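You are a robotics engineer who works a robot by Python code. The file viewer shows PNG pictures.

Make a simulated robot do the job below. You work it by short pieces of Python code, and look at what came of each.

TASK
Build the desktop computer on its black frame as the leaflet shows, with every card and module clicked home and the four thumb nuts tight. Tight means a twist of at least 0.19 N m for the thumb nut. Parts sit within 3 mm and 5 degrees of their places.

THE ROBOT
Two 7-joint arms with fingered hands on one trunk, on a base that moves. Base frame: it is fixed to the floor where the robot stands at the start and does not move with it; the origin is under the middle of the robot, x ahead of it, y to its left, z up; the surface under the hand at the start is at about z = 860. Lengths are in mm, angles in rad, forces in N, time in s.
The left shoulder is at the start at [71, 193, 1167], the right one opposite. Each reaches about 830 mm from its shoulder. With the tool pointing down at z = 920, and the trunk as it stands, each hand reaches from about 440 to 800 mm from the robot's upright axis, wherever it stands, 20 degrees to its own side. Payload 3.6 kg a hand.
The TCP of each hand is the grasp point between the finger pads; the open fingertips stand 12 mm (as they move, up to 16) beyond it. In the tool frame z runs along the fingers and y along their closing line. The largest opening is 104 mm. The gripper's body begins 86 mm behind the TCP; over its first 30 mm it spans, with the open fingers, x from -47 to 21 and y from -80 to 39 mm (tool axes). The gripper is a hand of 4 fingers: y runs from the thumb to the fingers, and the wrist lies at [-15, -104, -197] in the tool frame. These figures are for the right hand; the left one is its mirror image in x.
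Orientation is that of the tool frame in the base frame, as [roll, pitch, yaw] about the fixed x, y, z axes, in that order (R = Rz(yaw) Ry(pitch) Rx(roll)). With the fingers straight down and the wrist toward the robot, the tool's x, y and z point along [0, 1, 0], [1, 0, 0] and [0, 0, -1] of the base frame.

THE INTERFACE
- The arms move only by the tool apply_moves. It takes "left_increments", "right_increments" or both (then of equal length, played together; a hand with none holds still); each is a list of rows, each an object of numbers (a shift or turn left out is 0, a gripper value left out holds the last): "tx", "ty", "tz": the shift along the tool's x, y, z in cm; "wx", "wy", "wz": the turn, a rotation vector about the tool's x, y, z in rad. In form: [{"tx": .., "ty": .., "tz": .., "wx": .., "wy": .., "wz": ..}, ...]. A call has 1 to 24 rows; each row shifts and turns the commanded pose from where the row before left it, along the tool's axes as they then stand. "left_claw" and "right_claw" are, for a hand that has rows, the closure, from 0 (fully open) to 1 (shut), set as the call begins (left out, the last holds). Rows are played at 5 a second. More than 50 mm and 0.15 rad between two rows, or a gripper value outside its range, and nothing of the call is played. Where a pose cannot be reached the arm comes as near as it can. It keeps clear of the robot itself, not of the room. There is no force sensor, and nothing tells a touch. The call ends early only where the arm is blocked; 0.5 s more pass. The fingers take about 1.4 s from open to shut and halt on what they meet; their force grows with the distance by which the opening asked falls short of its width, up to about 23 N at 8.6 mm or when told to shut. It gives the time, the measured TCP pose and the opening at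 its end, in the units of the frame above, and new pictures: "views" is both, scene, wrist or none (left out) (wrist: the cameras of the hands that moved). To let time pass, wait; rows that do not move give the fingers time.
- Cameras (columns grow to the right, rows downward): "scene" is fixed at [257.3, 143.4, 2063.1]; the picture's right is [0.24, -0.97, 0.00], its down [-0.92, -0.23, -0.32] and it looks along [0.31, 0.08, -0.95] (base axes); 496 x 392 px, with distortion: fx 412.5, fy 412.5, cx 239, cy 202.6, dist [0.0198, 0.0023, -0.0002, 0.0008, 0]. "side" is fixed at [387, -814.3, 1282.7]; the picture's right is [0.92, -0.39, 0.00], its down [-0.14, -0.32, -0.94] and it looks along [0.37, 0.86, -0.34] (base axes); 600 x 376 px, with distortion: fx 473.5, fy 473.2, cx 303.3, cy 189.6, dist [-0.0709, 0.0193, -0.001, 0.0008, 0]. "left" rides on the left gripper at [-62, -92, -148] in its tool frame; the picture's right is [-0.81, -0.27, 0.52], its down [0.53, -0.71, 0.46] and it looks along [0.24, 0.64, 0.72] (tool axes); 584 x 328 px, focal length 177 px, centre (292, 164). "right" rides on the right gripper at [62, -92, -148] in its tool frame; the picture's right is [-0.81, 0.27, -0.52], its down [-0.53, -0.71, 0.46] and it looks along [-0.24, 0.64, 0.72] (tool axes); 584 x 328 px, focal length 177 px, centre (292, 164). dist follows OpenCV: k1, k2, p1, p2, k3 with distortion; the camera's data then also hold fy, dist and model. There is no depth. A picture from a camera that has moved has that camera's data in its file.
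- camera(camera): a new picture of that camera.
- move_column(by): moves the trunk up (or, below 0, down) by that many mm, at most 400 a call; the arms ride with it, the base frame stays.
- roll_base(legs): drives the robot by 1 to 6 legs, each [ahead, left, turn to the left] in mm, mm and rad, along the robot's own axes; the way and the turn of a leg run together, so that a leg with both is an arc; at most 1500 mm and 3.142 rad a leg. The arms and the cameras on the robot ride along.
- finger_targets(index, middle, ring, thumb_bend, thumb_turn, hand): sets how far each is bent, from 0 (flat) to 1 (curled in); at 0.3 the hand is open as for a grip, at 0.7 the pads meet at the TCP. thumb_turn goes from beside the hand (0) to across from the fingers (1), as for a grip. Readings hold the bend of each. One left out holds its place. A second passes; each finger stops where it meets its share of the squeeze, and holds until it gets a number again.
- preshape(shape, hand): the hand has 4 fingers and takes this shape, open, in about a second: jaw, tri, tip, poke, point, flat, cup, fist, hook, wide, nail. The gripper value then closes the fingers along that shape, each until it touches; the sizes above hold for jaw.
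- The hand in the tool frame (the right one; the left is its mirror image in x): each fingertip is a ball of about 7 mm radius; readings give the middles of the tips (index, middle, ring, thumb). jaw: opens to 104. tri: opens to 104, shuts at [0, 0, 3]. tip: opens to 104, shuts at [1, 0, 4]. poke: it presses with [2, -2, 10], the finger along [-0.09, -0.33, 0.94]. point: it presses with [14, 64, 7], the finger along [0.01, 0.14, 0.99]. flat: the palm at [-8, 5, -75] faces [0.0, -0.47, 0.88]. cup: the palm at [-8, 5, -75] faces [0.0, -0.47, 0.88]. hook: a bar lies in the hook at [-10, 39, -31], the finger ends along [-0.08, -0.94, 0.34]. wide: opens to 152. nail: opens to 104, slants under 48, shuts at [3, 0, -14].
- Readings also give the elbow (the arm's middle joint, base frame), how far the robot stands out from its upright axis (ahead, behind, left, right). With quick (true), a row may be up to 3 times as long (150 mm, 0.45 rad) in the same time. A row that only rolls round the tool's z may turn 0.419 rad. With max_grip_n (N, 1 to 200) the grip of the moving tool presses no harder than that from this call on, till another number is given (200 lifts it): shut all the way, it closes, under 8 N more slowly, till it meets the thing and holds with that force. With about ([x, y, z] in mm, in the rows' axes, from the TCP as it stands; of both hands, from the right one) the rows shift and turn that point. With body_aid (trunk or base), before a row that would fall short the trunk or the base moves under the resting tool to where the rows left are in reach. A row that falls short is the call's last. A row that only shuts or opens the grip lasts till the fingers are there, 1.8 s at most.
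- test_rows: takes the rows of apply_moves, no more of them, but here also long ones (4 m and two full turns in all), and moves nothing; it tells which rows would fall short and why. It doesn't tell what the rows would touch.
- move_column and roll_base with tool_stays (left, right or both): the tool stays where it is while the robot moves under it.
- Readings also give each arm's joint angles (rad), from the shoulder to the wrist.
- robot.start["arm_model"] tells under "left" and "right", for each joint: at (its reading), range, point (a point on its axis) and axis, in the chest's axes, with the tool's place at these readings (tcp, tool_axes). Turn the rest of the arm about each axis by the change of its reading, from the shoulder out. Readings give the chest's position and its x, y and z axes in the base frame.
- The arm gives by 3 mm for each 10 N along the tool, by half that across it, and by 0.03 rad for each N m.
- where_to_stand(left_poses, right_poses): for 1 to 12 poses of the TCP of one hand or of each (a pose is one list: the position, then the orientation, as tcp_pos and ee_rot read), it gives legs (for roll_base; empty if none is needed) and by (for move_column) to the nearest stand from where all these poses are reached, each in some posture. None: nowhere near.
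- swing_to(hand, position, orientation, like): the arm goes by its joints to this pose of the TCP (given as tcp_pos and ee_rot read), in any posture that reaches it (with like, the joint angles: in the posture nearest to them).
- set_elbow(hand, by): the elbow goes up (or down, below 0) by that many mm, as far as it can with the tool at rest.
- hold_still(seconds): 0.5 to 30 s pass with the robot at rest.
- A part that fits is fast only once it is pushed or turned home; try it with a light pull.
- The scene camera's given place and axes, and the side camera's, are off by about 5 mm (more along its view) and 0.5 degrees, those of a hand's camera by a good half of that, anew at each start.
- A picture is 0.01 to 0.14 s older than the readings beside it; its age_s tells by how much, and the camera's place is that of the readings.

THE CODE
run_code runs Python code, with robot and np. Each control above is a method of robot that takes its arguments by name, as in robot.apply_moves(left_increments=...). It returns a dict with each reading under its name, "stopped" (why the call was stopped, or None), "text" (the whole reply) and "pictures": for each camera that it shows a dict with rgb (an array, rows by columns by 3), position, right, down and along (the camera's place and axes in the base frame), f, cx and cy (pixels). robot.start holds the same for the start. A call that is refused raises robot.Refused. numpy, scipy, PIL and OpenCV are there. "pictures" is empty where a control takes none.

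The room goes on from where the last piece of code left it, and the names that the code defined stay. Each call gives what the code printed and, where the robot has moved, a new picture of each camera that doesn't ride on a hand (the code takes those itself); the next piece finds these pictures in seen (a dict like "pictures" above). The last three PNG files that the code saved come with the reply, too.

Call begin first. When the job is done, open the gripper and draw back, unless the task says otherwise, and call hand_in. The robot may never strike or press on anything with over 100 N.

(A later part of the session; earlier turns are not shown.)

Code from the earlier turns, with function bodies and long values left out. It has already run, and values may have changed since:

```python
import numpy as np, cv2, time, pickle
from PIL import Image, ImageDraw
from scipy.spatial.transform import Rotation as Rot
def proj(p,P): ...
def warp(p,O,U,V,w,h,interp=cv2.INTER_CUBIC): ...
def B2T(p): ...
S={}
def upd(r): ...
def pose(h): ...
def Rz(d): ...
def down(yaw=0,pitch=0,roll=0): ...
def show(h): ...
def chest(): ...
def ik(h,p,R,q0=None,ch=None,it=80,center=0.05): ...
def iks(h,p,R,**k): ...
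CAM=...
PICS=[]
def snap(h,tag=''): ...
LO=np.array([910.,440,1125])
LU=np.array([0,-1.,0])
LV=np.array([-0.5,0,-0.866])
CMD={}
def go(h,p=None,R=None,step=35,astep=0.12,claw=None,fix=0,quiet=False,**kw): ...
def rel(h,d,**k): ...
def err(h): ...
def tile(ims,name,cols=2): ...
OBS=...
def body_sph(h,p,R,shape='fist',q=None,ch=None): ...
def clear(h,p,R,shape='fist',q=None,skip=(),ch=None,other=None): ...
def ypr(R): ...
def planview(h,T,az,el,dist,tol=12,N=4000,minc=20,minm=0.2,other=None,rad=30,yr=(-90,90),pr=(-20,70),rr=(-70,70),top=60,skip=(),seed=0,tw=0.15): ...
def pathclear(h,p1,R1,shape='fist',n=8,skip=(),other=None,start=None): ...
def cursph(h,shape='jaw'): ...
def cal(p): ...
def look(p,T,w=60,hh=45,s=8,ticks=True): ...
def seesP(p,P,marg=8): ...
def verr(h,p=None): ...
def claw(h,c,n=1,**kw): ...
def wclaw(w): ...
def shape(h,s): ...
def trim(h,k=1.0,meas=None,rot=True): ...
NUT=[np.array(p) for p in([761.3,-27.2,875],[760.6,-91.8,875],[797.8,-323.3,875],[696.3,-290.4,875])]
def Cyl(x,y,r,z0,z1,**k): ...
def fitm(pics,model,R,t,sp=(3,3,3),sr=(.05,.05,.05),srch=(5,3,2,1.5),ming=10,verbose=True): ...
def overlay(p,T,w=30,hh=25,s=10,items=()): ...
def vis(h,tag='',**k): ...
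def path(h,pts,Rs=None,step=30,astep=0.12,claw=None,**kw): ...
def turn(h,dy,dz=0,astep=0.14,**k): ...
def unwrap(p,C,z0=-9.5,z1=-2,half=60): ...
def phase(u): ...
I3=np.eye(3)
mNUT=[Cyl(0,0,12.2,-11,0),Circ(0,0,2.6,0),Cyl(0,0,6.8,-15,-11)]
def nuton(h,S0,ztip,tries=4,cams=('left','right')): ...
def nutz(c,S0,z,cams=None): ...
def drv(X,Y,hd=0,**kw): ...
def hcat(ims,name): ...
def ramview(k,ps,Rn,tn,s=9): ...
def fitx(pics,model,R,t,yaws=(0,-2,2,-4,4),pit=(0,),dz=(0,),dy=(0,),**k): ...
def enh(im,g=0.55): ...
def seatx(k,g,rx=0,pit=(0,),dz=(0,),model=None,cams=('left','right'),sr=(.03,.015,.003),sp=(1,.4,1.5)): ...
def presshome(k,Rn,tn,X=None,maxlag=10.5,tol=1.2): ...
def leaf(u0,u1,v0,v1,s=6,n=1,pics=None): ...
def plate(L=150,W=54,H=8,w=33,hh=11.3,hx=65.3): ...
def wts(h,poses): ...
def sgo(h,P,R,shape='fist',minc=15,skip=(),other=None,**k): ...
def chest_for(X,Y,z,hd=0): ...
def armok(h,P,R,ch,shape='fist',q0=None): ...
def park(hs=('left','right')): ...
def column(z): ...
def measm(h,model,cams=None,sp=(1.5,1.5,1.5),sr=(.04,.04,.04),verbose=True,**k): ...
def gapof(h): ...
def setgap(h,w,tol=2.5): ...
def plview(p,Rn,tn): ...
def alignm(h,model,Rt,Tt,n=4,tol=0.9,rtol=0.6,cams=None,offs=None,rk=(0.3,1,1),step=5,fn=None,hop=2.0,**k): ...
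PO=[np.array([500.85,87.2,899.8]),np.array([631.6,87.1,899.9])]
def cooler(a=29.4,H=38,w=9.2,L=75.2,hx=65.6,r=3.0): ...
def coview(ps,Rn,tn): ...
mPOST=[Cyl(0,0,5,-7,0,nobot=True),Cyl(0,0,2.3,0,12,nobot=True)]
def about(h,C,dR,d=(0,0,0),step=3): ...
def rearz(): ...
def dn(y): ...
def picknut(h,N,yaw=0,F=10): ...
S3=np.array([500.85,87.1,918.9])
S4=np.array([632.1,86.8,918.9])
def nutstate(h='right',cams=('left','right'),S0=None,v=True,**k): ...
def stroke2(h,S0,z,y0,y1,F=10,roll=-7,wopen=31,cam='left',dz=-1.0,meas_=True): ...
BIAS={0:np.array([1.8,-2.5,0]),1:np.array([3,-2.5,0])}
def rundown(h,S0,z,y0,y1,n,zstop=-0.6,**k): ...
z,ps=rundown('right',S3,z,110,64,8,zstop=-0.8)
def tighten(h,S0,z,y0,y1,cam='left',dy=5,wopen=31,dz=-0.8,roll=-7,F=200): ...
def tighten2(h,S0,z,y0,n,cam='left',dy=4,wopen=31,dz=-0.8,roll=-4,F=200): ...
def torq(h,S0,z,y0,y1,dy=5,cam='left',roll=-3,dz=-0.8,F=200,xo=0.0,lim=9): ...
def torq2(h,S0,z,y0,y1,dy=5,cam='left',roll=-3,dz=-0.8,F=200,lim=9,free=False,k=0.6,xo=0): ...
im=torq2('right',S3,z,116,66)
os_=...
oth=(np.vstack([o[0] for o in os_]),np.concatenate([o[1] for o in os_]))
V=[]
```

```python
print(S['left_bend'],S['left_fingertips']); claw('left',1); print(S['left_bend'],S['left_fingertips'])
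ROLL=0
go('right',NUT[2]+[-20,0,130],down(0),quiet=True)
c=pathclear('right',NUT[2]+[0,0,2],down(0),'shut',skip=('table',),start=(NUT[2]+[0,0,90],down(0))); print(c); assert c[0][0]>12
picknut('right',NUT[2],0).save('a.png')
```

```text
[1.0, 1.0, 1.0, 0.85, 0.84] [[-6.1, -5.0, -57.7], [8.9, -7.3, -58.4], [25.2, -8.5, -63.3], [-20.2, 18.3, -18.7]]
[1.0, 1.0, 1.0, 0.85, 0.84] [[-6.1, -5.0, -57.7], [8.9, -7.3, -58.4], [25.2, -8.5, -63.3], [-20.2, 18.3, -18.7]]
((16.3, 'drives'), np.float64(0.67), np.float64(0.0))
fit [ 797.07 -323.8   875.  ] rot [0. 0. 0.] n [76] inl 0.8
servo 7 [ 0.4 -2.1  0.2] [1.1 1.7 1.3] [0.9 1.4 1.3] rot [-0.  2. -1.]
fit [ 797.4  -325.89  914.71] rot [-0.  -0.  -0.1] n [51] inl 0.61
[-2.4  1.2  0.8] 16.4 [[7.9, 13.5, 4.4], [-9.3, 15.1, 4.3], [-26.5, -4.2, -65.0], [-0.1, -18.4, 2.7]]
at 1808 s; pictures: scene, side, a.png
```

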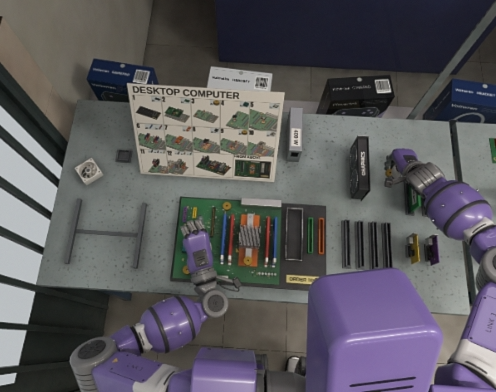

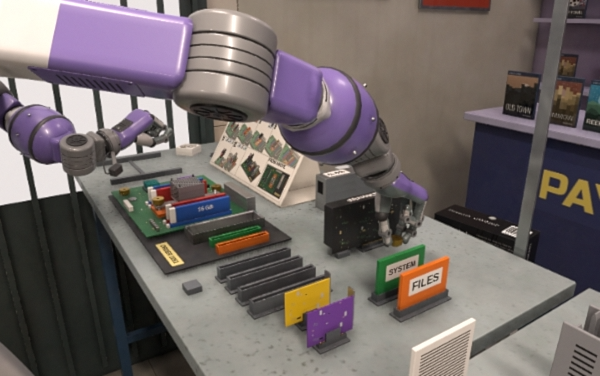

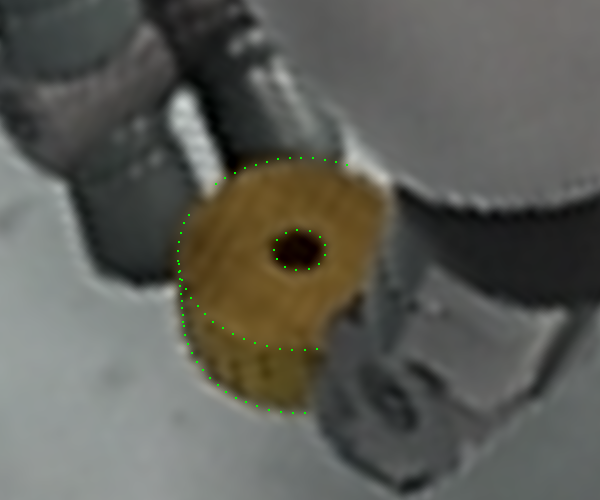

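```python
sgo('right',np.array([797,-324,1020.]),down(0),'shut',minc=10,step=20); sgo('right',np.array([680,-250,1030.]),down(30),'shut')
drv(140,-10)
os_=[body_sph('right',S4+[0,0,z_],down(y),'shut',ik('right',S4+[0,0,z_],down(y))['q']) for y in (58,88,116) for z_ in (0,45)]
for y in (58,88,116): print(armok('right',S4,down(y),chest(),'shut'))
oth=(np.vstack([o[0] for o in os_]),np.concatenate([o[1] for o in os_]))
V=[]
for az,el in ((125,28),(125,36)):
    v=planview('left',S4,az,el,(125,200),tol=4,N=9000,minc=26,minm=0.3,other=oth,rad=28,yr=(-110,40),pr=(-20,85),rr=(-80,80),top=200); V.append(v)
    if v: print((v[0]+v[1]@CAM['left']['c']).round(0), pathclear('left',*v))
```

```text
base [143.2 -14.7   0.1]
(np.float64(0.0), np.float64(0.63), (-4.2, 'io'), array([ 478., -250., 1233.]), array([ 1.68,  0.24, -1.93,  1.44,  1.22, -0.55,  0.42]))
(np.float64(0.0), np.float64(0.6), (-3.4, 'post2'), array([ 474., -235., 1205.]), array([ 1.58,  0.2 , -1.75,  1.17,  1.9 , -0.75, -0.78]))
(np.float64(0.0), np.float64(0.4), (-3.7, 'post2'), array([ 470., -171., 1191.]), array([ 1.52, -0.  , -1.61,  0.73,  2.07, -1.19, -1.48]))
view left res 1.94 [743. 193. 922.] [-37.2  30.8  18.5] q [ 1.08  0.89 -1.31  1.53 -0.37 -0.26  1.29] clear (30.3, 'other')
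[567. 194. 979.] ((36.7, 'ramA'), np.float64(0.37), np.float64(0.0))
view left res 1.96 [734. 200. 904.] [-32.1  18.5  15.6] q [ 1.24  0.88 -1.47  1.54  0.25 -0.42  0.83] clear (30.9, 'other')
[573. 184. 994.] ((30.9, 'board'), np.float64(0.36), np.float64(0.0))
at 1813 s; pictures: scene, side
```

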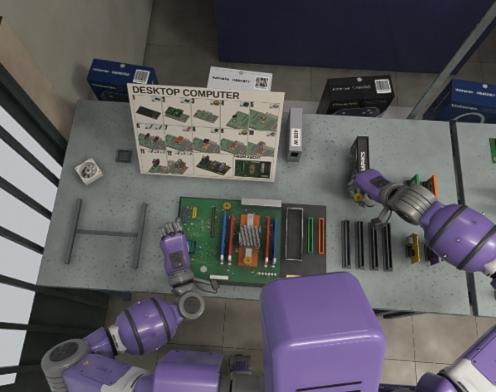

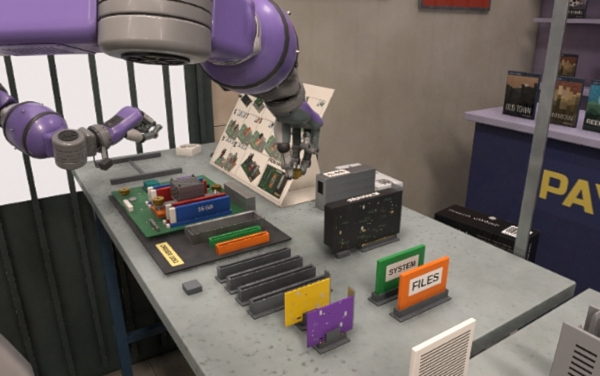

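```python
v=V[0]
print(sgo('left',v[0]+[-25,10,60],v[1],minc=25)); print(sgo('left',v[0],v[1],minc=25,step=15)); show('left')
print(sgo('right',S4+[0,-20,85],down(66),'shut',other=cursph('left','fist'),minc=20)); show('right')
if pose('right') and B2T(S['right_elbow'])[2]>1230: upd(robot.set_elbow(hand='right',by=-50.0)); show('right')
go('right',S4+[1,0,50],quiet=True); trim('right',.7); go('right',S4+[1,0,24],step=8,quiet=True)
Rn,tn,ps,b=nutstate('right',S0=S4)
hcat([overlay(ps['left'],S4+[0,0,8],42,36,9,[(mNUT,Rn,tn),(mPOST[1:],I3,PO[1])]),overlay(ps['right'],S4+[0,0,18],60,64,5,[(mNUT,Rn,tn),(mPOST[1:],I3,PO[1])])],'a.png')
```

```text
((69.0, 'ramA'), np.float64(0.34), np.float64(0.0))
((38.8, 'ramA'), np.float64(0.77), np.float64(0.0))
left pos [743.3 189.4 923.5] ypr [-37.4  31.   18.4] w 95.7 q [0.993, 0.869, -1.178, 1.527, -0.195, -0.237, 1.047] elb [ 327.  404. 1130.] t 1817.2
((51.1, 'cooler'), np.float64(0.69), np.float64(0.0))
right pos [ 632.3   67.2 1004.3] ypr [66.   0.3 -0.2] w 17.6 q [1.792, 0.36, -1.799, 1.552, 1.501, -0.682, 0.075] elb [ 473. -285. 1270.] t 1819.3
right pos [ 632.5   66.7 1004.1] ypr [66.   0.3 -0.2] w 18.1 q [1.592, 0.379, -1.527, 1.548, 1.342, -0.876, 0.031] elb [ 466. -287. 1219.] t 1820.2
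nut [ 1.6 -2.3 24.4] tilt [ 0.5 -0.5] in tool [-0.9  0.7  0.1] err [-0.4 -2.7  0.5] w 17.2
at 1822 s; pictures: scene, side, a.png
```

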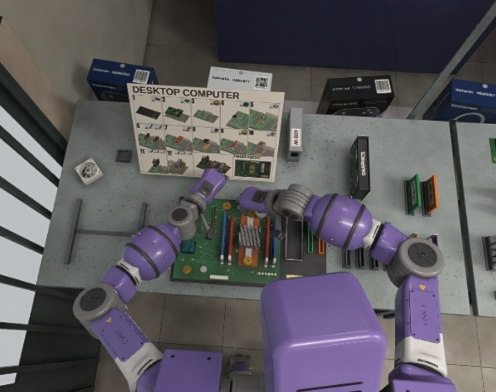

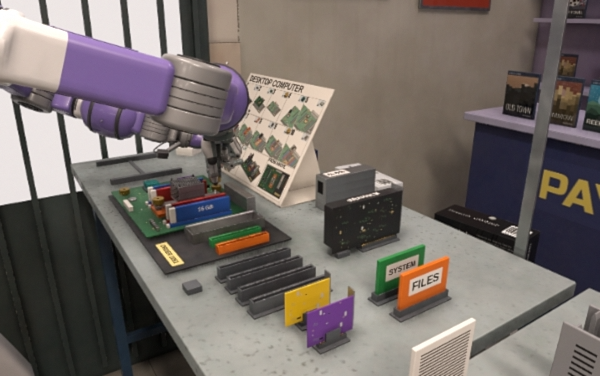

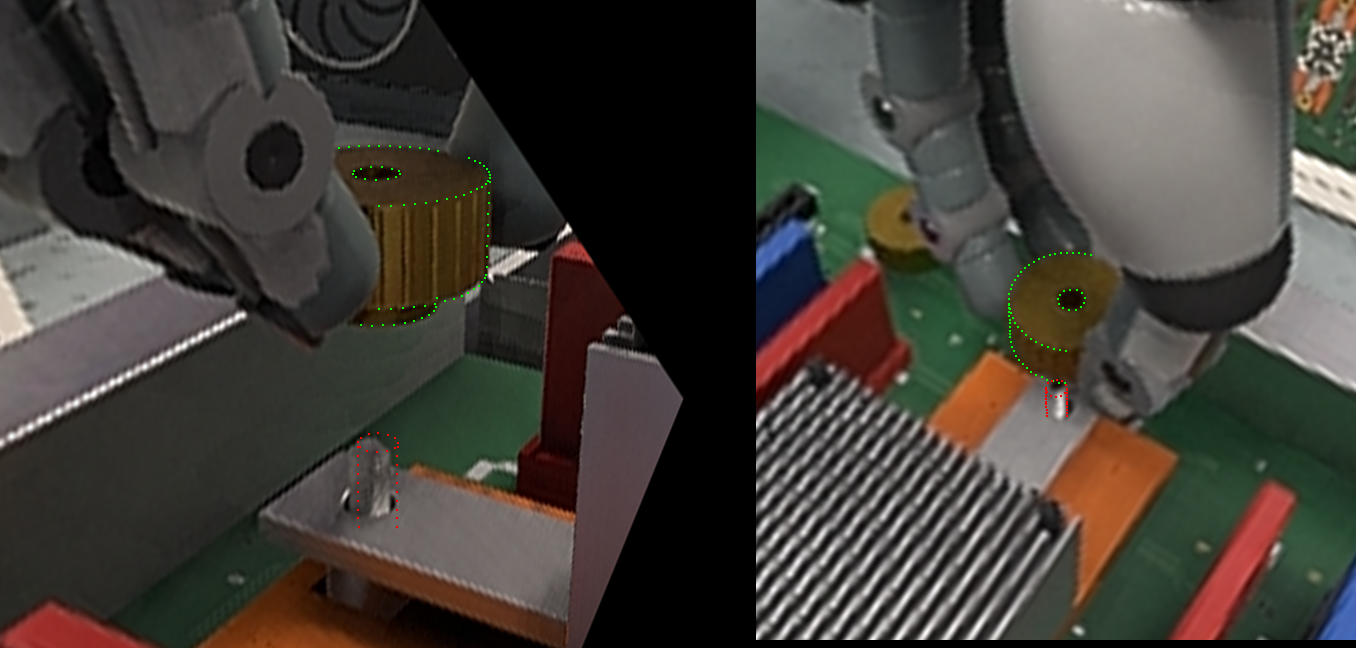

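```python
_,ts=fitm(list(ps.values()),[Cyl(0,0,2.2,-7,-1.2,nobot=True)],I3,np.array([632.5,86.8,911.8]),sp=(1,1,.01),sr=(0,0,0),srch=(1.5,1,1))
hcat([overlay(ps[c],ts-[0,0,3],12,12,20,[([Cyl(0,0,2.2,-7,-1.2,nobot=True)],I3,ts)]) for c in ps],'b.png')
S4=np.r_[ts[:2]*.7+.3*np.array([632.4,86.8]),918.6]; print(S4)
rel('right',[-1,2,-8],step=6,quiet=True)
ok,Rn,tn,ps=nuton('right',S4,8.3); print(ok)
hcat([overlay(ps['left'],S4+[0,0,2],42,32,10,[(mNUT,Rn,tn)]),overlay(ps['right'],S4+[0,0,8],60,64,5,[(mNUT,Rn,tn)])],'a.png')
```

```text
fit [632.91  87.09 911.8 ] rot [-0. -0.  0.] n [15, 16] inl 0.55
[632.75906078  87.00476178 918.6       ]
try 0 after 7 [-0.3 -0.3 11.2]
nut [-0.2  0.8  7.3] tilt [ 0.4 -1.1] in tool [-2.   0.3 -1.9] err [-2.2 -0.7 -0.2] w 17.2
nut [-0.3  0.5  4.8] tilt [-0.  -0.9] in tool [-0.7  0.5 -0.3] err [-1.3 -1.7  1.4] w 17.0
True
at 1831 s; pictures: scene, side, b.png, a.png
```

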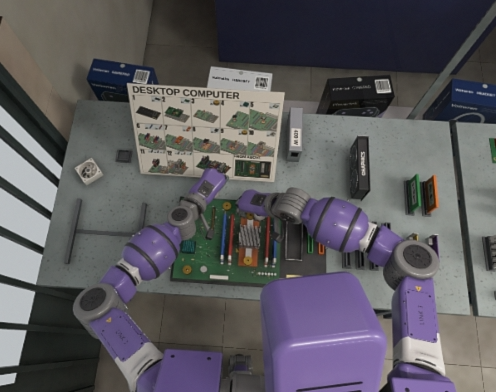

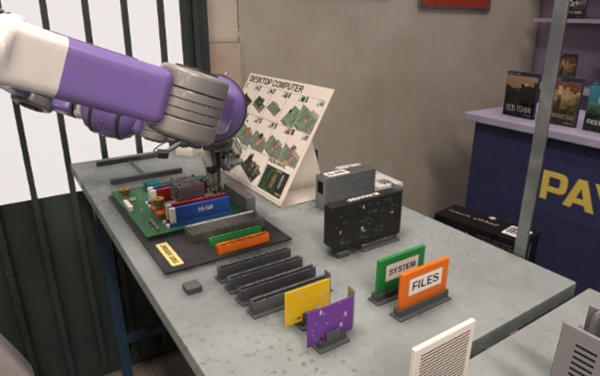

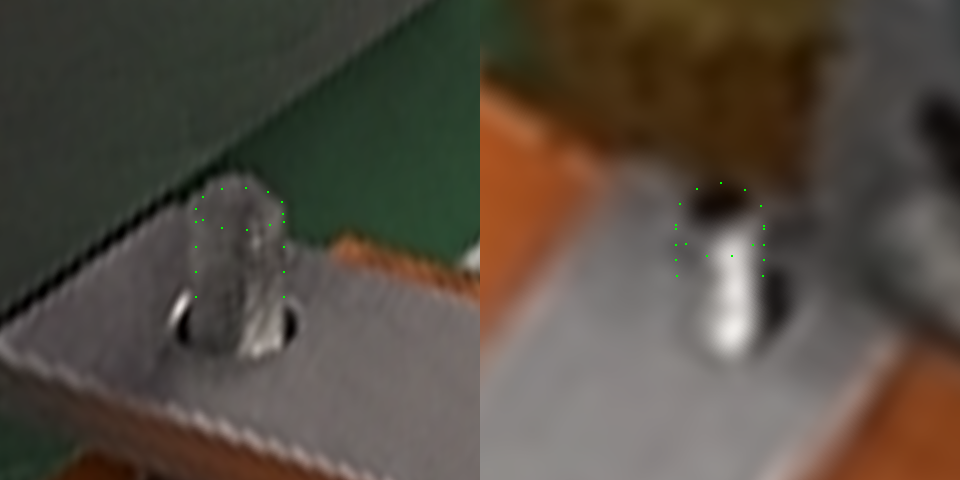

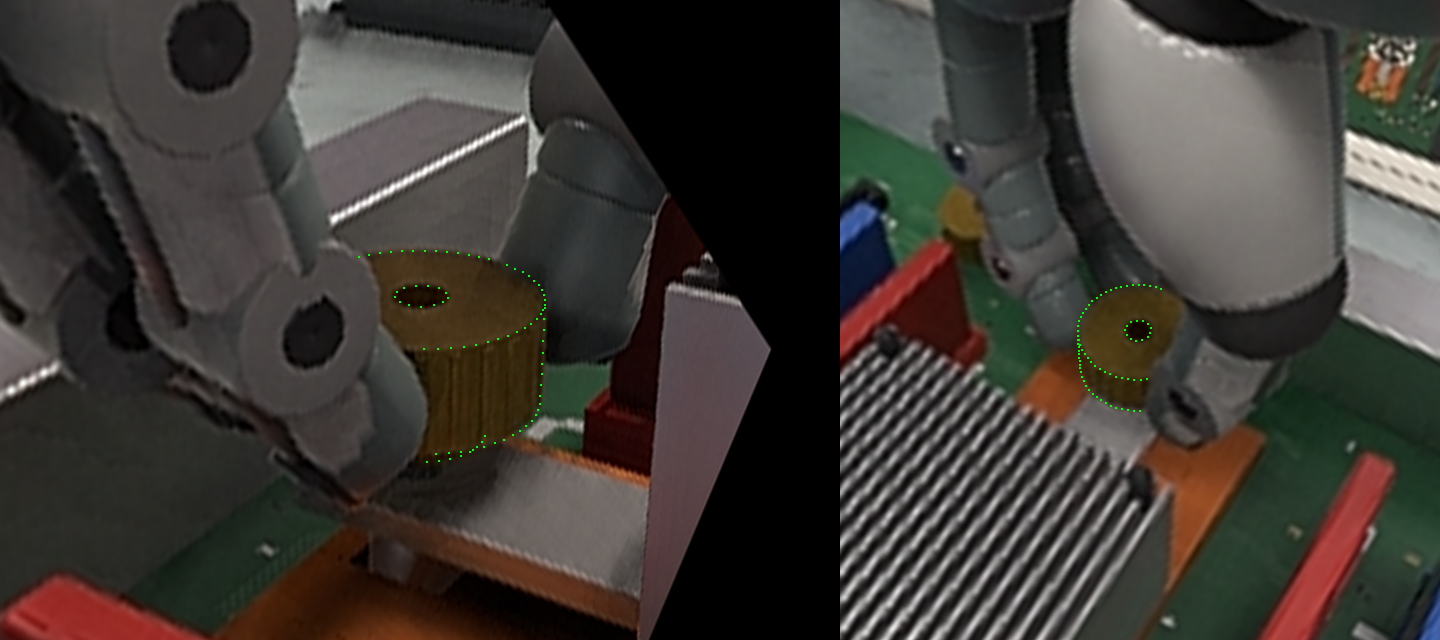

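```python
rel('right',[0,0,-3],step=2,quiet=True); Rn,tn,ps,b=nutstate('right',S0=S4)
turn('right',-7); Rn,tn,ps,b=nutstate('right',S0=S4); e=err('right')
claw('right',wclaw(31)); z,ps=nutz('left',S4,3.1); print(z,err('right'))
BIAS={0:np.array([-1,-1.5,0.]),1:np.array([-1,-1.5,0.])}
for i in range(3): z,ps=stroke2('right',S4,z,112,60,roll=0)
hcat([overlay(ps[0],S4+[0,0,2],42,32,10,[(mNUT,I3,S4+[0,0,z])]),look(vis('right'),S4+[0,0,15],60,64,5)],'a.png')
```

```text
nut [-0.2  1.2  3.5] tilt [-0.5 -0.8] in tool [-2.1  1.   0.5] err [-2.8 -0.8  3.9] w 17.7
nut [0.2 0.7 3.1] tilt [-1.  -0.4] in tool [-2.4  0.4  0.2] err [-2.5 -0.2  3.1] w 18.2
2.899154518080536 [-1.7 -0.1  0.3  2.8 -3.2 -1.4]
z 2.90 w 19.7 17.3 e0 [-1.9  0.8 -1.1] e1 [-1.5  1.3  1. ] yaw 3.0 dx [ 0.  -0.4  0.9]
z 2.71 w 18.5 17.8 e0 [-2.1  1.8  0.6] e1 [-0.6  0.9  0.1] yaw 3.0 dx [ 0.  -0.3  0. ]
z 2.58 w 19.2 17.8 e0 [0.9 0.2 1. ] e1 [1.3 1.5 0.3] yaw 2.0 dx [ 0.1 -0.1  0.6]
at 1853 s; pictures: scene, side, a.png
```

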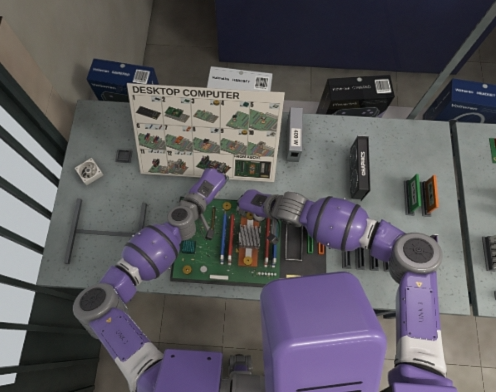

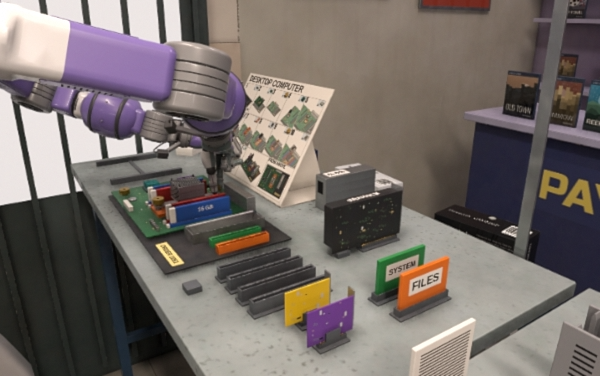

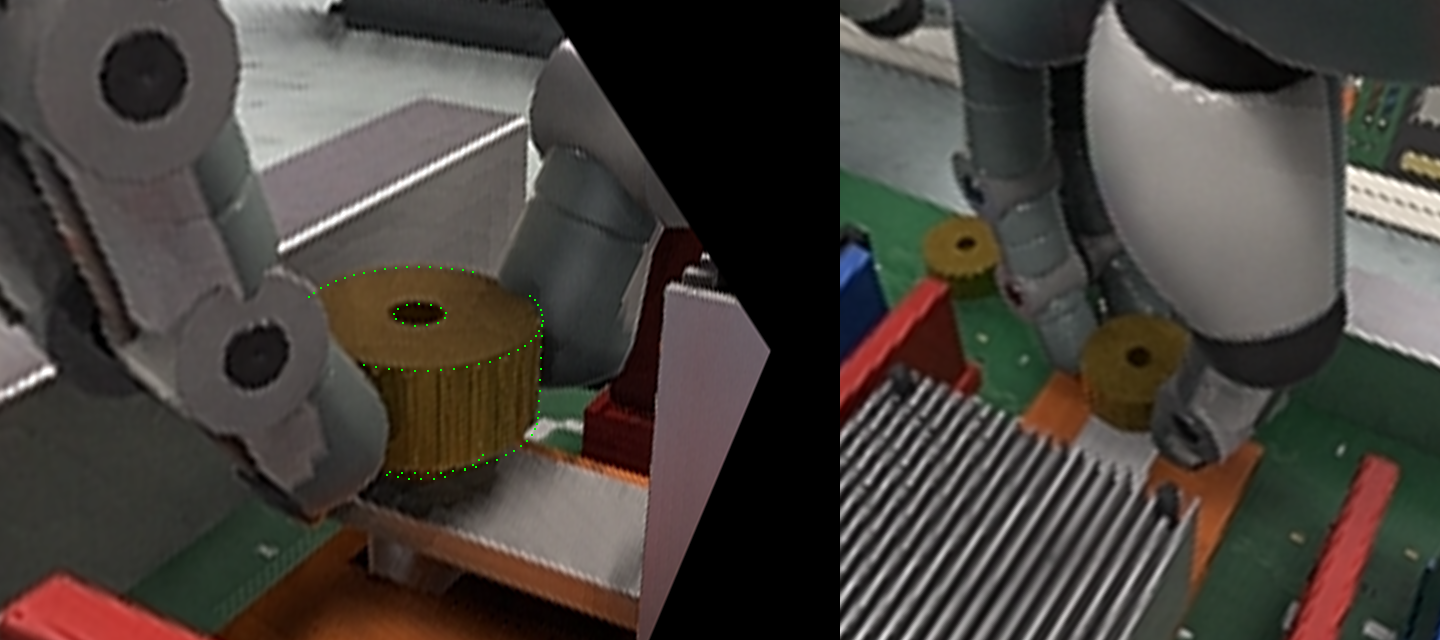

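```python
S4=S4+[0,0.3,0]
z,ps=rundown('right',S4,z,112,60,22,zstop=0.1,roll=0)
hcat([overlay(ps[0],S4+[0,0,2],42,32,10,[(mNUT,I3,S4+[0,0,z])]),look(vis('right'),S4+[0,0,15],60,64,5)],'a.png')
```

```text
z 2.68 w 17.0 16.9 e0 [-0.8  0.4  0.7] e1 [-0.4  0.4  1.1] yaw 2.0 dx [0.2 0.  0.7]
z 2.46 w 18.6 17.4 e0 [ 1.4  1.2 -2. ] e1 [ 0.9  1.3 -1.7] yaw 1.0 dx [-0.7  0.4 -0.2]
z 2.34 w 17.7 16.3 e0 [-0.3 -0.9  0.1] e1 [-1.2 -0.   1.3] yaw -2.0 dx [0.9 0.  0.2]
z 2.29 w 17.7 15.8 e0 [-0.   0.7 -0.7] e1 [-0.4  0.4 -0.6] yaw 1.0 dx [ 0.4  0.4 -1.5]
z 2.18 w 20.9 18.5 e0 [ 0.3  0.7 -0.3] e1 [ 0.1  0.7 -0.5] yaw 4.0 dx [ 0.  -1.3  0.3]
z 2.05 w 15.4 16.4 e0 [-0.  -0.   0.4] e1 [-0.2  0.2 -0.5] yaw -2.0 dx [-1.5 -0.8  0. ]
z 1.88 w 17.6 16.0 e0 [-1.  -1.5 -0.6] e1 [-2.7  0.3 -1.2] yaw -0.0 dx [ 0.   0.5 -0.6]
z 1.75 w 18.8 18.0 e0 [-0.6  0.2  0.3] e1 [-0.3  0.  -0. ] yaw -0.0 dx [ 0.4 -0.5  0.1]
z 1.67 w 20.1 17.0 e0 [ 1.1  1.5 -0.6] e1 [-0.   0.3 -1.2] yaw 2.0 dx [-1.1 -0.4  0. ]
z 1.54 w 18.5 18.0 e0 [ 0.3 -0.7 -0. ] e1 [-1.6 -0.4 -1.5] yaw 1.0 dx [0.  0.5 1.6]
z 1.38 w 18.5 17.0 e0 [-0.5 -0.7 -0.5] e1 [-1.3 -0.8 -1.8] yaw 4.0 dx [-0.7  1.2  0. ]
z 1.32 w 20.1 17.9 e0 [-1.1  1.8 -1.6] e1 [ 1.3  0.7 -1.6] yaw -1.0 dx [0.  0.4 0.4]
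z 1.24 w 19.9 17.7 e0 [-0.9  0.2 -1.5] e1 [-1.   0.2 -1.4] yaw 6.0 dx [0.  2.1 0.3]
z 1.08 w 19.3 19.6 e0 [-0.6 -1.5 -1.9] e1 [ 0.9 -0.5 -0.7] yaw 6.0 dx [ 0.6 -0.4  0.9]
z 1.03 w 17.2 16.3 e0 [ 1.1 -0.1 -0.3] e1 [ 0.   0.4 -0.2] yaw 7.0 dx [ 1.4 -0.4  0.1]
z 0.88 w 20.2 19.0 e0 [-0.7 -0.5  0.4] e1 [ 0.7 -0.4 -0.2] yaw 5.0 dx [-0.1  0.6  0.6]
z 0.75 w 16.8 17.6 e0 [ 1.8  1.1 -0.3] e1 [ 2.  -0.1  0.4] yaw -3.0 dx [-0.9  0.5  0.3]
z 0.67 w 22.0 18.7 e0 [0.1 0.5 1. ] e1 [-0.2 -1.2  0.3] yaw -1.0 dx [0. 0. 0.]
z 0.50 w 18.2 18.1 e0 [-0.5 -0.7 -0.3] e1 [-0.  -0.4  0.3] yaw 7.0 dx [ 0.   0.1 -0.6]
z 0.36 w 19.3 17.9 e0 [-0.2 -0.9 -0.3] e1 [-1.3 -0.4  1.4] yaw 1.0 dx [ 0.  -0.7 -0.7]
z 0.32 w 18.0 16.1 e0 [0.  1.1 0.2] e1 [0.4 1.4 0.2] yaw 4.0 dx [-0.6 -0.3  0.4]
z 0.14 w 20.6 20.4 e0 [1.1 0.4 1.3] e1 [ 0.4 -1.8 -0.6] yaw -2.0 dx [0. 0. 0.]
at 2004 s; pictures: scene, side, a.png
```

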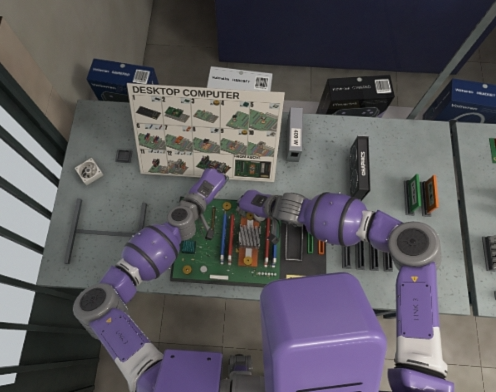

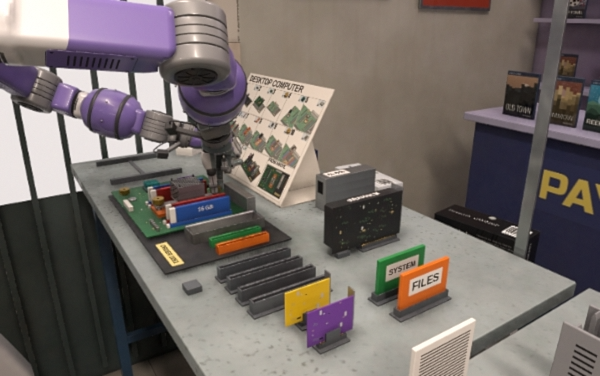

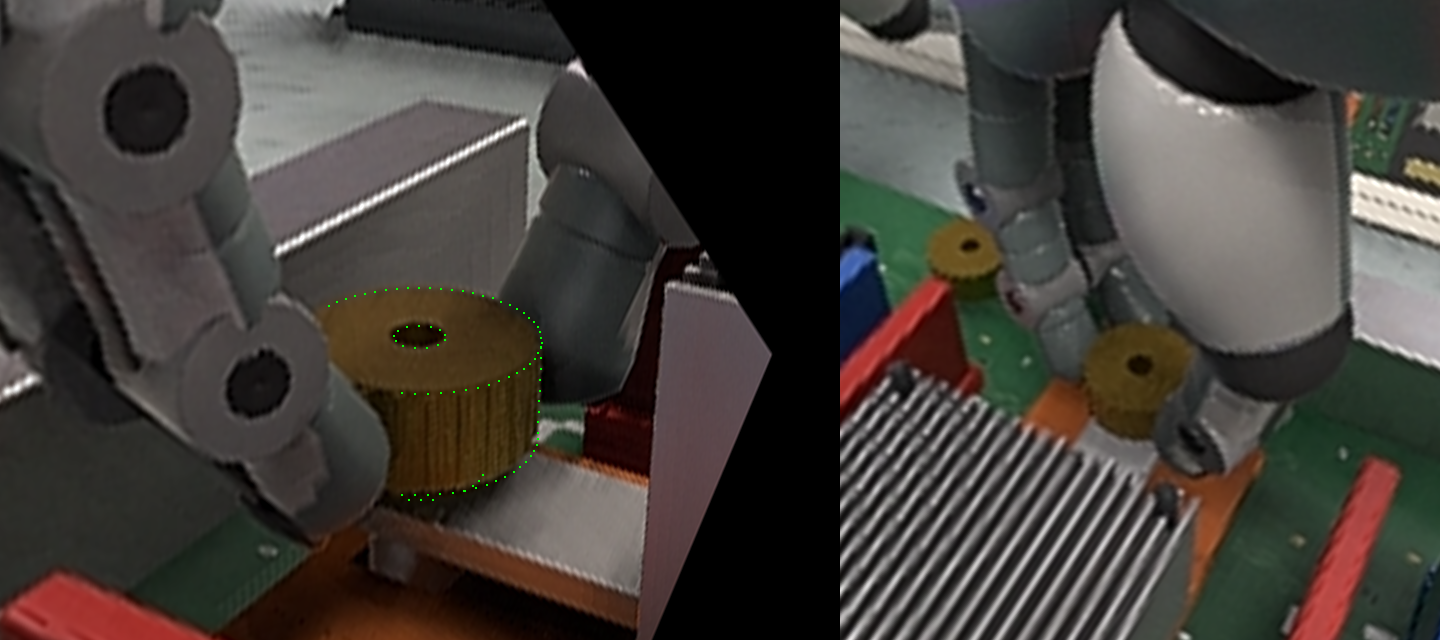

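```python
def knurl(cam,C): 
    u=unwrap(vis(cam),C); return u,phase(u)[0]
U=[]
for i in range(7):
    z,ps=stroke2('right',S4,z,112,62,roll=0); u=unwrap(ps[0],S4+[0,0,z]); U.append(u); print('   phase',round(phase(u)[0],1))
    if i>=1 and abs((phase(U[-1])[0]-phase(U[-2])[0]+7.5)%15-7.5)<1.5 and abs(z-zp)<0.04: break
    zp=z
Image.fromarray(np.vstack(U)).resize((720,len(U)*36),Image.BICUBIC).save('a.png')
```

```text
z 0.02 w 18.9 18.8 e0 [ 0.3 -0.2 -0.4] e1 [0.3 1.  1.2] yaw 5.1 dx [ 0.  -0.6  0. ]
   phase -5.3
z -0.04 w 16.5 15.7 e0 [-1.2  0.7 -1.5] e1 [-0.6  0.  -0.5] yaw 2.1 dx [ 0.2 -0.3  0.8]
   phase 5.0
z -0.09 w 16.4 15.3 e0 [-2.4 -1.4  0.1] e1 [-2.9  1.1 -1.1] yaw 0.1 dx [0.  1.6 0.4]
   phase -0.3
z -0.24 w 17.9 16.6 e0 [ 1.1  0.3 -0.5] e1 [ 0.6 -0.3  0. ] yaw 5.1 dx [0.2 0.  0.6]
   phase -0.3
z -0.25 w 19.9 18.6 e0 [0.8 0.6 0.4] e1 [2.7 0.4 0.6] yaw 5.1 dx [ 0.   0.8 -1.7]
   phase -2.7
z -0.37 w 17.2 16.2 e0 [-0.4  1.2 -0.4] e1 [-1.8  0.7  1.1] yaw 3.1 dx [-0.2  0.3  0.9]
   phase -7.3
z -0.35 w 18.0 17.0 e0 [ 0.4  0.6 -0.1] e1 [ 0.2 -0.8 -0.5] yaw 6.1 dx [0. 0. 0.]
   phase -6.1
at 2051 s; pictures: scene, side, a.png
```

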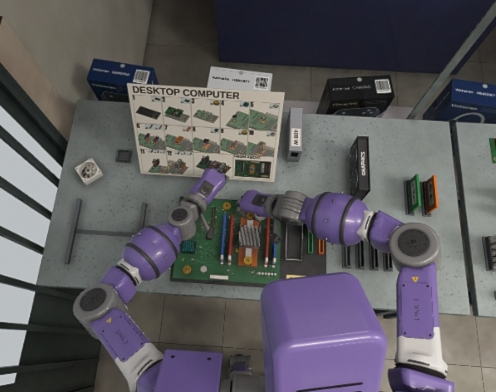

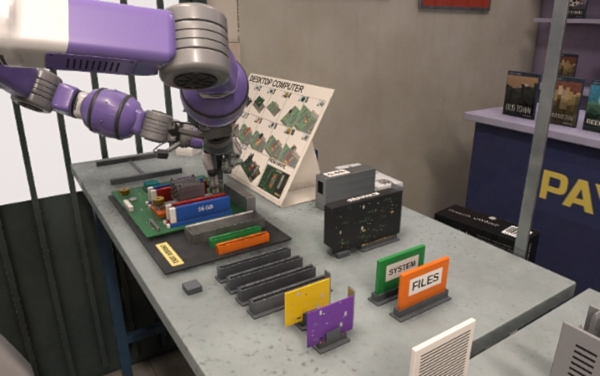

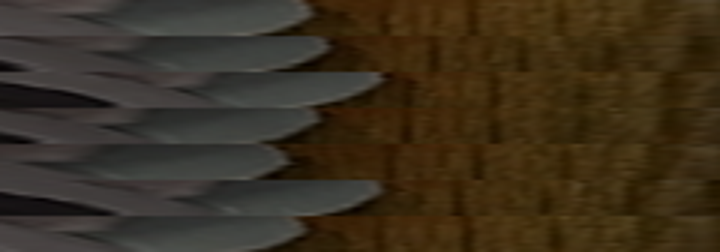

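```python
torq2('right',S4,z,114,64,free=True,roll=0)
ims=[torq2('right',S4,z,114,64,roll=0) for i in range(2)]
hcat(ims+[look(vis('left'),S4,42,32,8)],'a.png')
```

```text
nut [ 0.  0. -5. -1. -4. -3. -2. -3. -2. -0.  0. -1.]
 yaw [-4. -4.  0. -8.  1. -1.  2. -1.  1. -1. -0.  0.] mean 0.1
 side [1.7 1.7 0.8 0.7 0.4 0.9 0.9 1.3 2.5 1.4 1.4 2.2] cmd [0. 0. 0. 0. 0. 0. 0. 0. 0. 0. 0. 0.]
 thumb [-1. -1. -1. -1. -1. -1. -1. -1. -1. -1. -1. -1.] index [9.3 9.3 9.3 9.3 9.3 9.3 9.3 9.3 9.3 9.3 9.3 9.3]
springback [ 1.7 -0.   8.1] => 0.27 N m mm [-1.3 -0.8  2.7] z -0.27
 nut [  0.   5.   4.  -3.  -3. -11. -18. -19. -22. -28. -33. -38. -33.]
 yaw [-1. -1.  0.  0.  4.  2. 10.  5.  4.  1.  5.  6. -2.] mean 4.6
 side [0.9 1.5 2.9 2.  2.2 1.9 0.3 0.9 0.3 1.7 1.1 1.7 3.1] cmd [0.  0.  0.9 2.5 3.5 4.8 4.7 4.6 4.2 4.3 3.3 2.9 2.9]
 thumb [-1.   1.1 -0.1 -0.9 -1.7 -3.  -3.  -3.  -3.  -1.8 -1.8 -1.2  1.4] index [9.3 9.5 9.5 9.5 9.6 7.8 7.8 7.8 7.8 7.8 8.2 8.2 5.6]
springback [ 2.5 -2.4  2.8] => 0.09 N m mm [-2.   5.7  1.3] z -0.16
 nut [  0.  -8. -16. -16. -16. -17. -21. -18. -19. -20. -16. -20.]
 yaw [-2. -2. -4. -1.  4. -1.  8.  2.  4.  7.  5.  3.] mean 4.5
 side [0.6 1.3 0.8 1.1 1.7 0.3 1.2 0.6 1.4 0.7 7.2 1.3] cmd [0.  0.  0.8 1.  0.9 1.7 1.8 2.4 2.7 2.1 2.4 2.4]
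 thumb [ 0.   0.2  0.6 -2.2 -2.2 -3.1 -3.1 -2.2  0.3  0.3 13.  -3.9] index [ 7.8  9.7  9.   8.9 10.   9.3  9.3  9.3  9.3  9.3  7.1  5.9]
at 2092 s; pictures: scene, side, a.png
```

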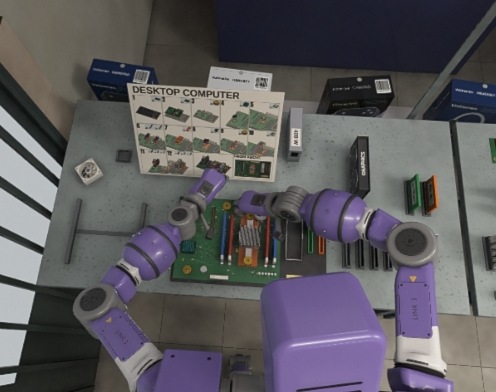

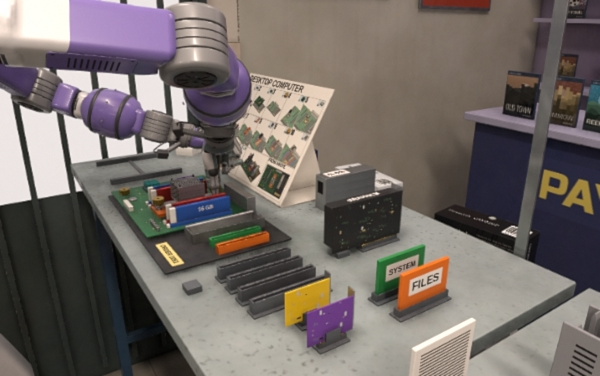

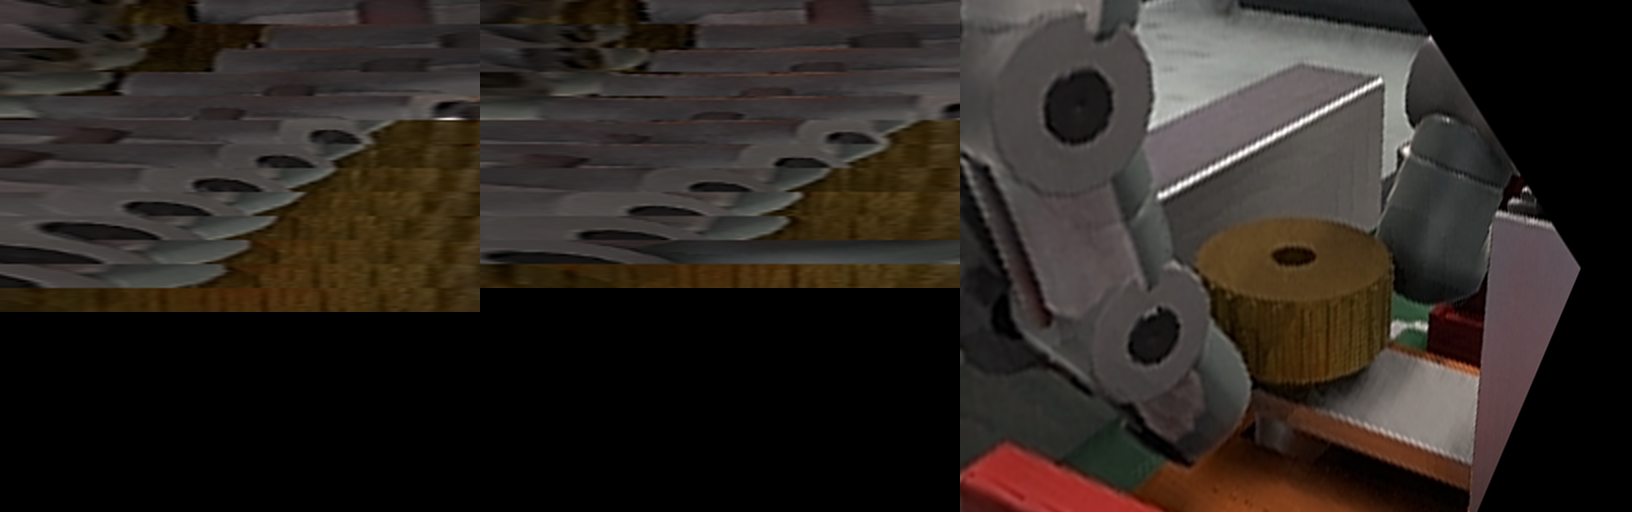

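```python
ims=[torq2('right',S4,z,114,64,roll=0,xo=-1.5,lim=7,dz=-1.3) for i in range(2)]
hcat(ims+[look(vis('left'),S4,42,32,8)],'a.png')
```

```text
springback [ 0.4 -2.3  3.7] => 0.12 N m mm [3.7 1.  0.1] z 0.01
 nut [  0.  -6. -14. -14. -23. -21. -19. -15. -17.]
 yaw [-0. -2.  3.  8.  2.  0. -3.  3. -1.] mean 0.6
 side [2.6 0.2 0.5 1.8 0.7 3.7 4.5 6.5 2.7] cmd [0.  0.  0.9 1.6 3.5 4.6 3.5 1.9 1.9]
 thumb [ 0.2  0.1 -1.4 -2.3 -2.8 -1.4 -1.2 -1.2  2.4] index [ 8.4  7.6  7.6  8.2  8.2  9.1 11.4  3.7  5.3]
Traceback (most recent call last):
  File "code223", line 1, in <module>
    ims=[torq2('right',S4,z,114,64,roll=0,xo=-1.5,lim=7,dz=-1.3) for i in range(2)]
         ~~~~~^^^^^^^^^^^^^^^^^^^^^^^^^^^^^^^^^^^^^^^^^^^^^^^^^^
  File "code213", line 7, in torq2
    pl=vis(cam); _,Cn=fitm([pl],mNUT,I3,S0+[0,0,z],sp=(.5,.5,1),sr=(0,0,0),srch=(3,2,1.5),verbose=False); bend=list(S[h+'_bend']); U=[]; E=[]; TX=[]
                      ~~~~^^^^^^^^^^^^^^^^^^^^^^^^^^^^^^^^^^^^^^^^^^^^^^^^^^^^^^^^^^^^^^^^^^^^^^^^^^^^^^
ValueError: need at least one array to concatenate
at 2111 s; pictures: scene, side
```

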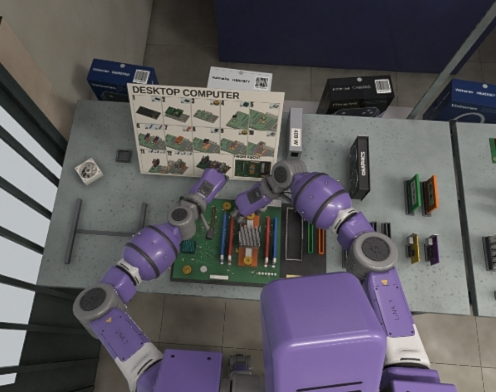

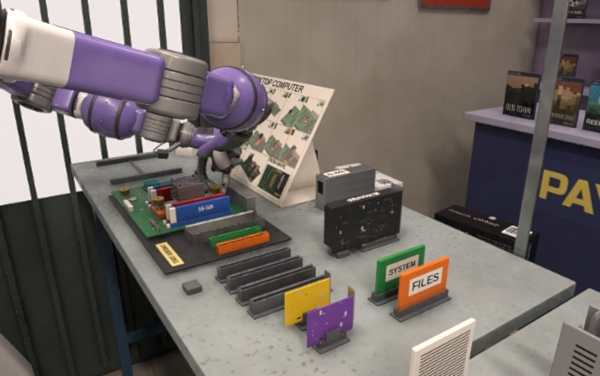

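```python
def centre(h,P,R,tol=1.0,n=5):
    b=BIAS.get(0,np.zeros(3))
    for i in range(n):
        e=verr(h,vis(h))[:3]+CMD[h][0]-P
        if np.linalg.norm(e)<tol: break
        b=.6*b+.4*(e+P-CMD[h][0]); path(h,[P-b+[0,0,1.5],P-b],[R,R])
    BIAS[0]=b; return e
def brisk(h,S0,z,y0,y1,cam='left',roll=0,dz=-0.8,F=200,astep=0.2,d=(0,0,0)):
    P=S0+[0,0,z+dz]; b=BIAS.get(0,np.zeros(3)); claw(h,wclaw(31)); yc=ypr(CMD[h][1])[0]; path(h,[P-b,P-b],[down((y0+yc)/2,0,roll),down(y0,0,roll)])
    e=centre(h,P,down(y0,0,roll)); bend=list(S[h+'_bend']); claw(h,1,max_grip_n=F); f0=np.array(S[h+'_fingertips'])
    Pc,Rc=CMD[h]; go(h,Pc+d,Rz(y1-y0)@Rc,astep=astep if roll==0 else .148,quiet=True); a=vis(h); ea=verr(h,a); f1=np.array(S[h+'_fingertips'])
    upd(robot.finger_targets(index=bend[0]-.01,middle=bend[1]-.01,thumb_bend=bend[3]-.01,hand=h)); c=vis(h); u=unwrap(vis(cam),S0+[0,0,z])
    rv=Rot.from_matrix(a['tool'][1]@c['tool'][1].T).as_rotvec()*1e3
    print('e',e.round(1),'yaw',ea[5],'springback %.1f => %.2f N m'%(rv[2],rv[2]/30),'mm',(a['tool'][0]-c['tool'][0]).round(1),'tips x',f0[[0,1,3],0],f1[[0,1,3],0],'phase',round(phase(u)[0],1))
    claw(h,wclaw(31)); return u
U=[brisk('right',S4,-0.35,113,65) for i in range(4)]
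Image.fromarray(np.vstack(U)).resize((720,len(U)*48),Image.BICUBIC).save('a.png')
```

```text
e [ 1.7 -0.2 -0.6] yaw -0.4 springback 0.1 => 0.00 N m mm [ 3.3 -1.8 -1.8] tips x [ 7.5 -8.9  0.5] [  9.6 -10.4  -5.3] phase -3.1
e [ 0.  -0.5 -0.2] yaw 10.0 springback 9.9 => 0.33 N m mm [ 0.8 -0.8 -2.6] tips x [ 8.9 -8.7 -0.1] [ 8.5 -8.6 -5.9] phase -3.5
e [-0.4 -0.4 -0.2] yaw 2.4 springback 3.2 => 0.11 N m mm [-2.   5.9 -0.9] tips x [  9.6 -10.    0. ] [ 8.  -9.3 12.6] phase -5.0
e [-0.8  0.4  0.1] yaw 11.1 springback 13.2 => 0.44 N m mm [-4.7  8.2 -2.6] tips x [ 9.4 -9.5 -0.2] [ 8.1 -6.3  9.4] phase -5.7
at 2150 s; pictures: scene, side, a.png
```

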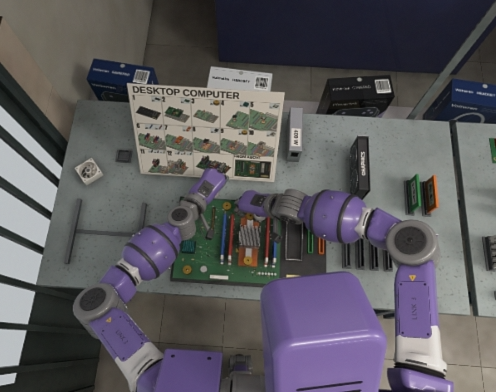

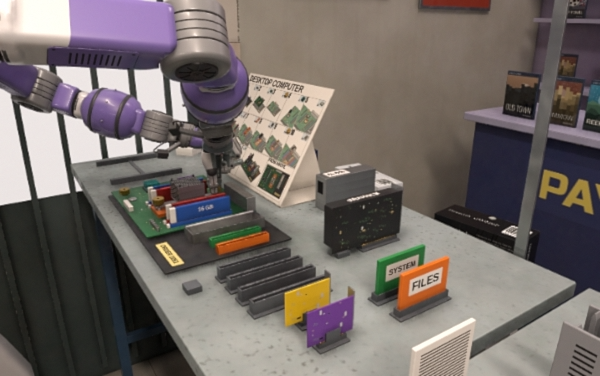

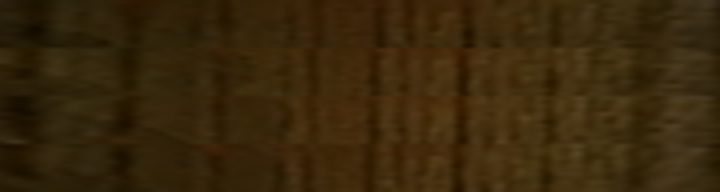

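```python
go('right',S4+[3,0,80],down(75),step=15,quiet=True); OBS['nut4']=(620,645,74,100,900,919)
sgo('right',np.array([650,-100,1040.]),down(40),'shut',other=cursph('left','fist')); park(('right',)); shape('right','fist')
sgo('left',CMD['left'][0]+[-30,10,70],CMD['left'][1]); show('left')
Cl=LO+LU*(290+57)+LV*(208+43); print(Cl)
rv_=[]
for az,el in ((180,35),(170,45),(150,35)):
    v=planview('left',Cl,az,el,(55,110),tol=12,N=12000,minc=18,minm=0.3,other=cursph('right','fist'),rad=14,yr=(-110,60),pr=(-20,110),rr=(-90,90),top=300); rv_.append(v)
    if v: print((v[0]+v[1]@CAM['left']['c']).round(0), pathclear('left',*v))
```

```text
left pos [713.2 200.7 991.1] ypr [-37.4  31.1  18.6] w 95.7 q [1.161, 1.066, -1.325, 1.803, -0.061, -0.36, 1.063] elb [ 312.  444. 1183.] t 2157.7
[784.5    93.    907.634]
no view 0
no view 0
view left res 2.42 [831.  -4. 996.] [-106.1  -15.3   85.9] q [ 1.08  0.31 -0.89  1.02 -1.15  0.43  0.13] clear (19.8, 'leaf')
[713. 137. 971.] ((19.8, 'leaf'), np.float64(0.72), np.float64(0.0))
at 2158 s; pictures: scene, side
```

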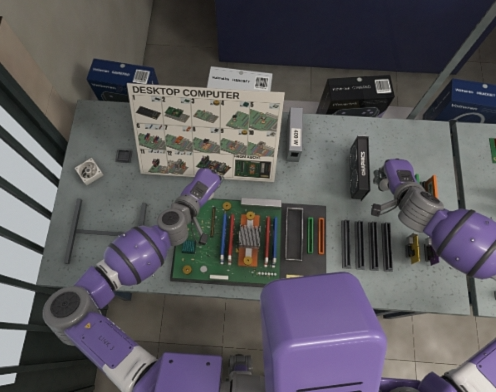

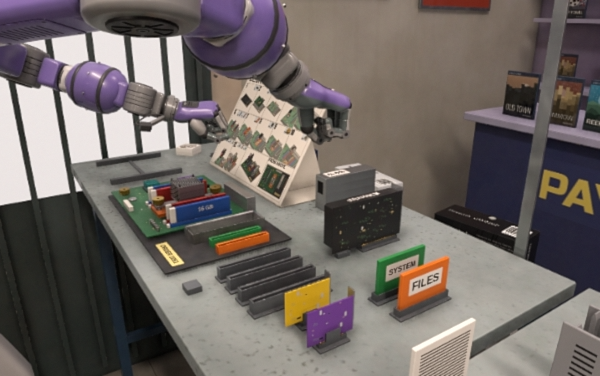

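```python
def stack(u0,u1,v0,v1,s=12,n=40,pics=None):
    C=LO+LU*(u0+u1)/2+LV*(v0+v1)/2; cs=np.array([LO+LU*u+LV*v for u in(u0,u1) for v in(v0,v1)]); L=[]; seenp=set()
    for p in (pics or PICS):
        if p['h'] not in('left','right'): continue
        key=(p['h'],)+tuple(np.round(p['position']*2))
        if key in seenp: continue
        seenp.add(key); d=(C-p['position'])@p['along']
        if not 20<d<260: continue
        if not all(seesP(p,c,3) for c in cs): continue
        q=proj(cal(p),np.array([C,C+LU,C+LV])); L.append((np.linalg.svd(q[1:]-q[0])[1][1],p))
    L.sort(key=lambda a:-a[0]); print([(round(float(a),2),p['id']) for a,p in L[:n:4]])
    return [warp(cal(p),LO+LU*u0+LV*v0,LU/s,LV/s,int((u1-u0)*s),int((v1-v0)*s)) for a,p in L[:n]]
W=stack(330,365,232,272,10,24)
tile(W,'a.png',6)
```

```text
[(1.22, 11), (1.17, 181), (0.99, 176), (0.79, 992), (0.79, 1012), (0.67, 1407)]
at 2158 s; pictures: none, as the robot has not moved
```

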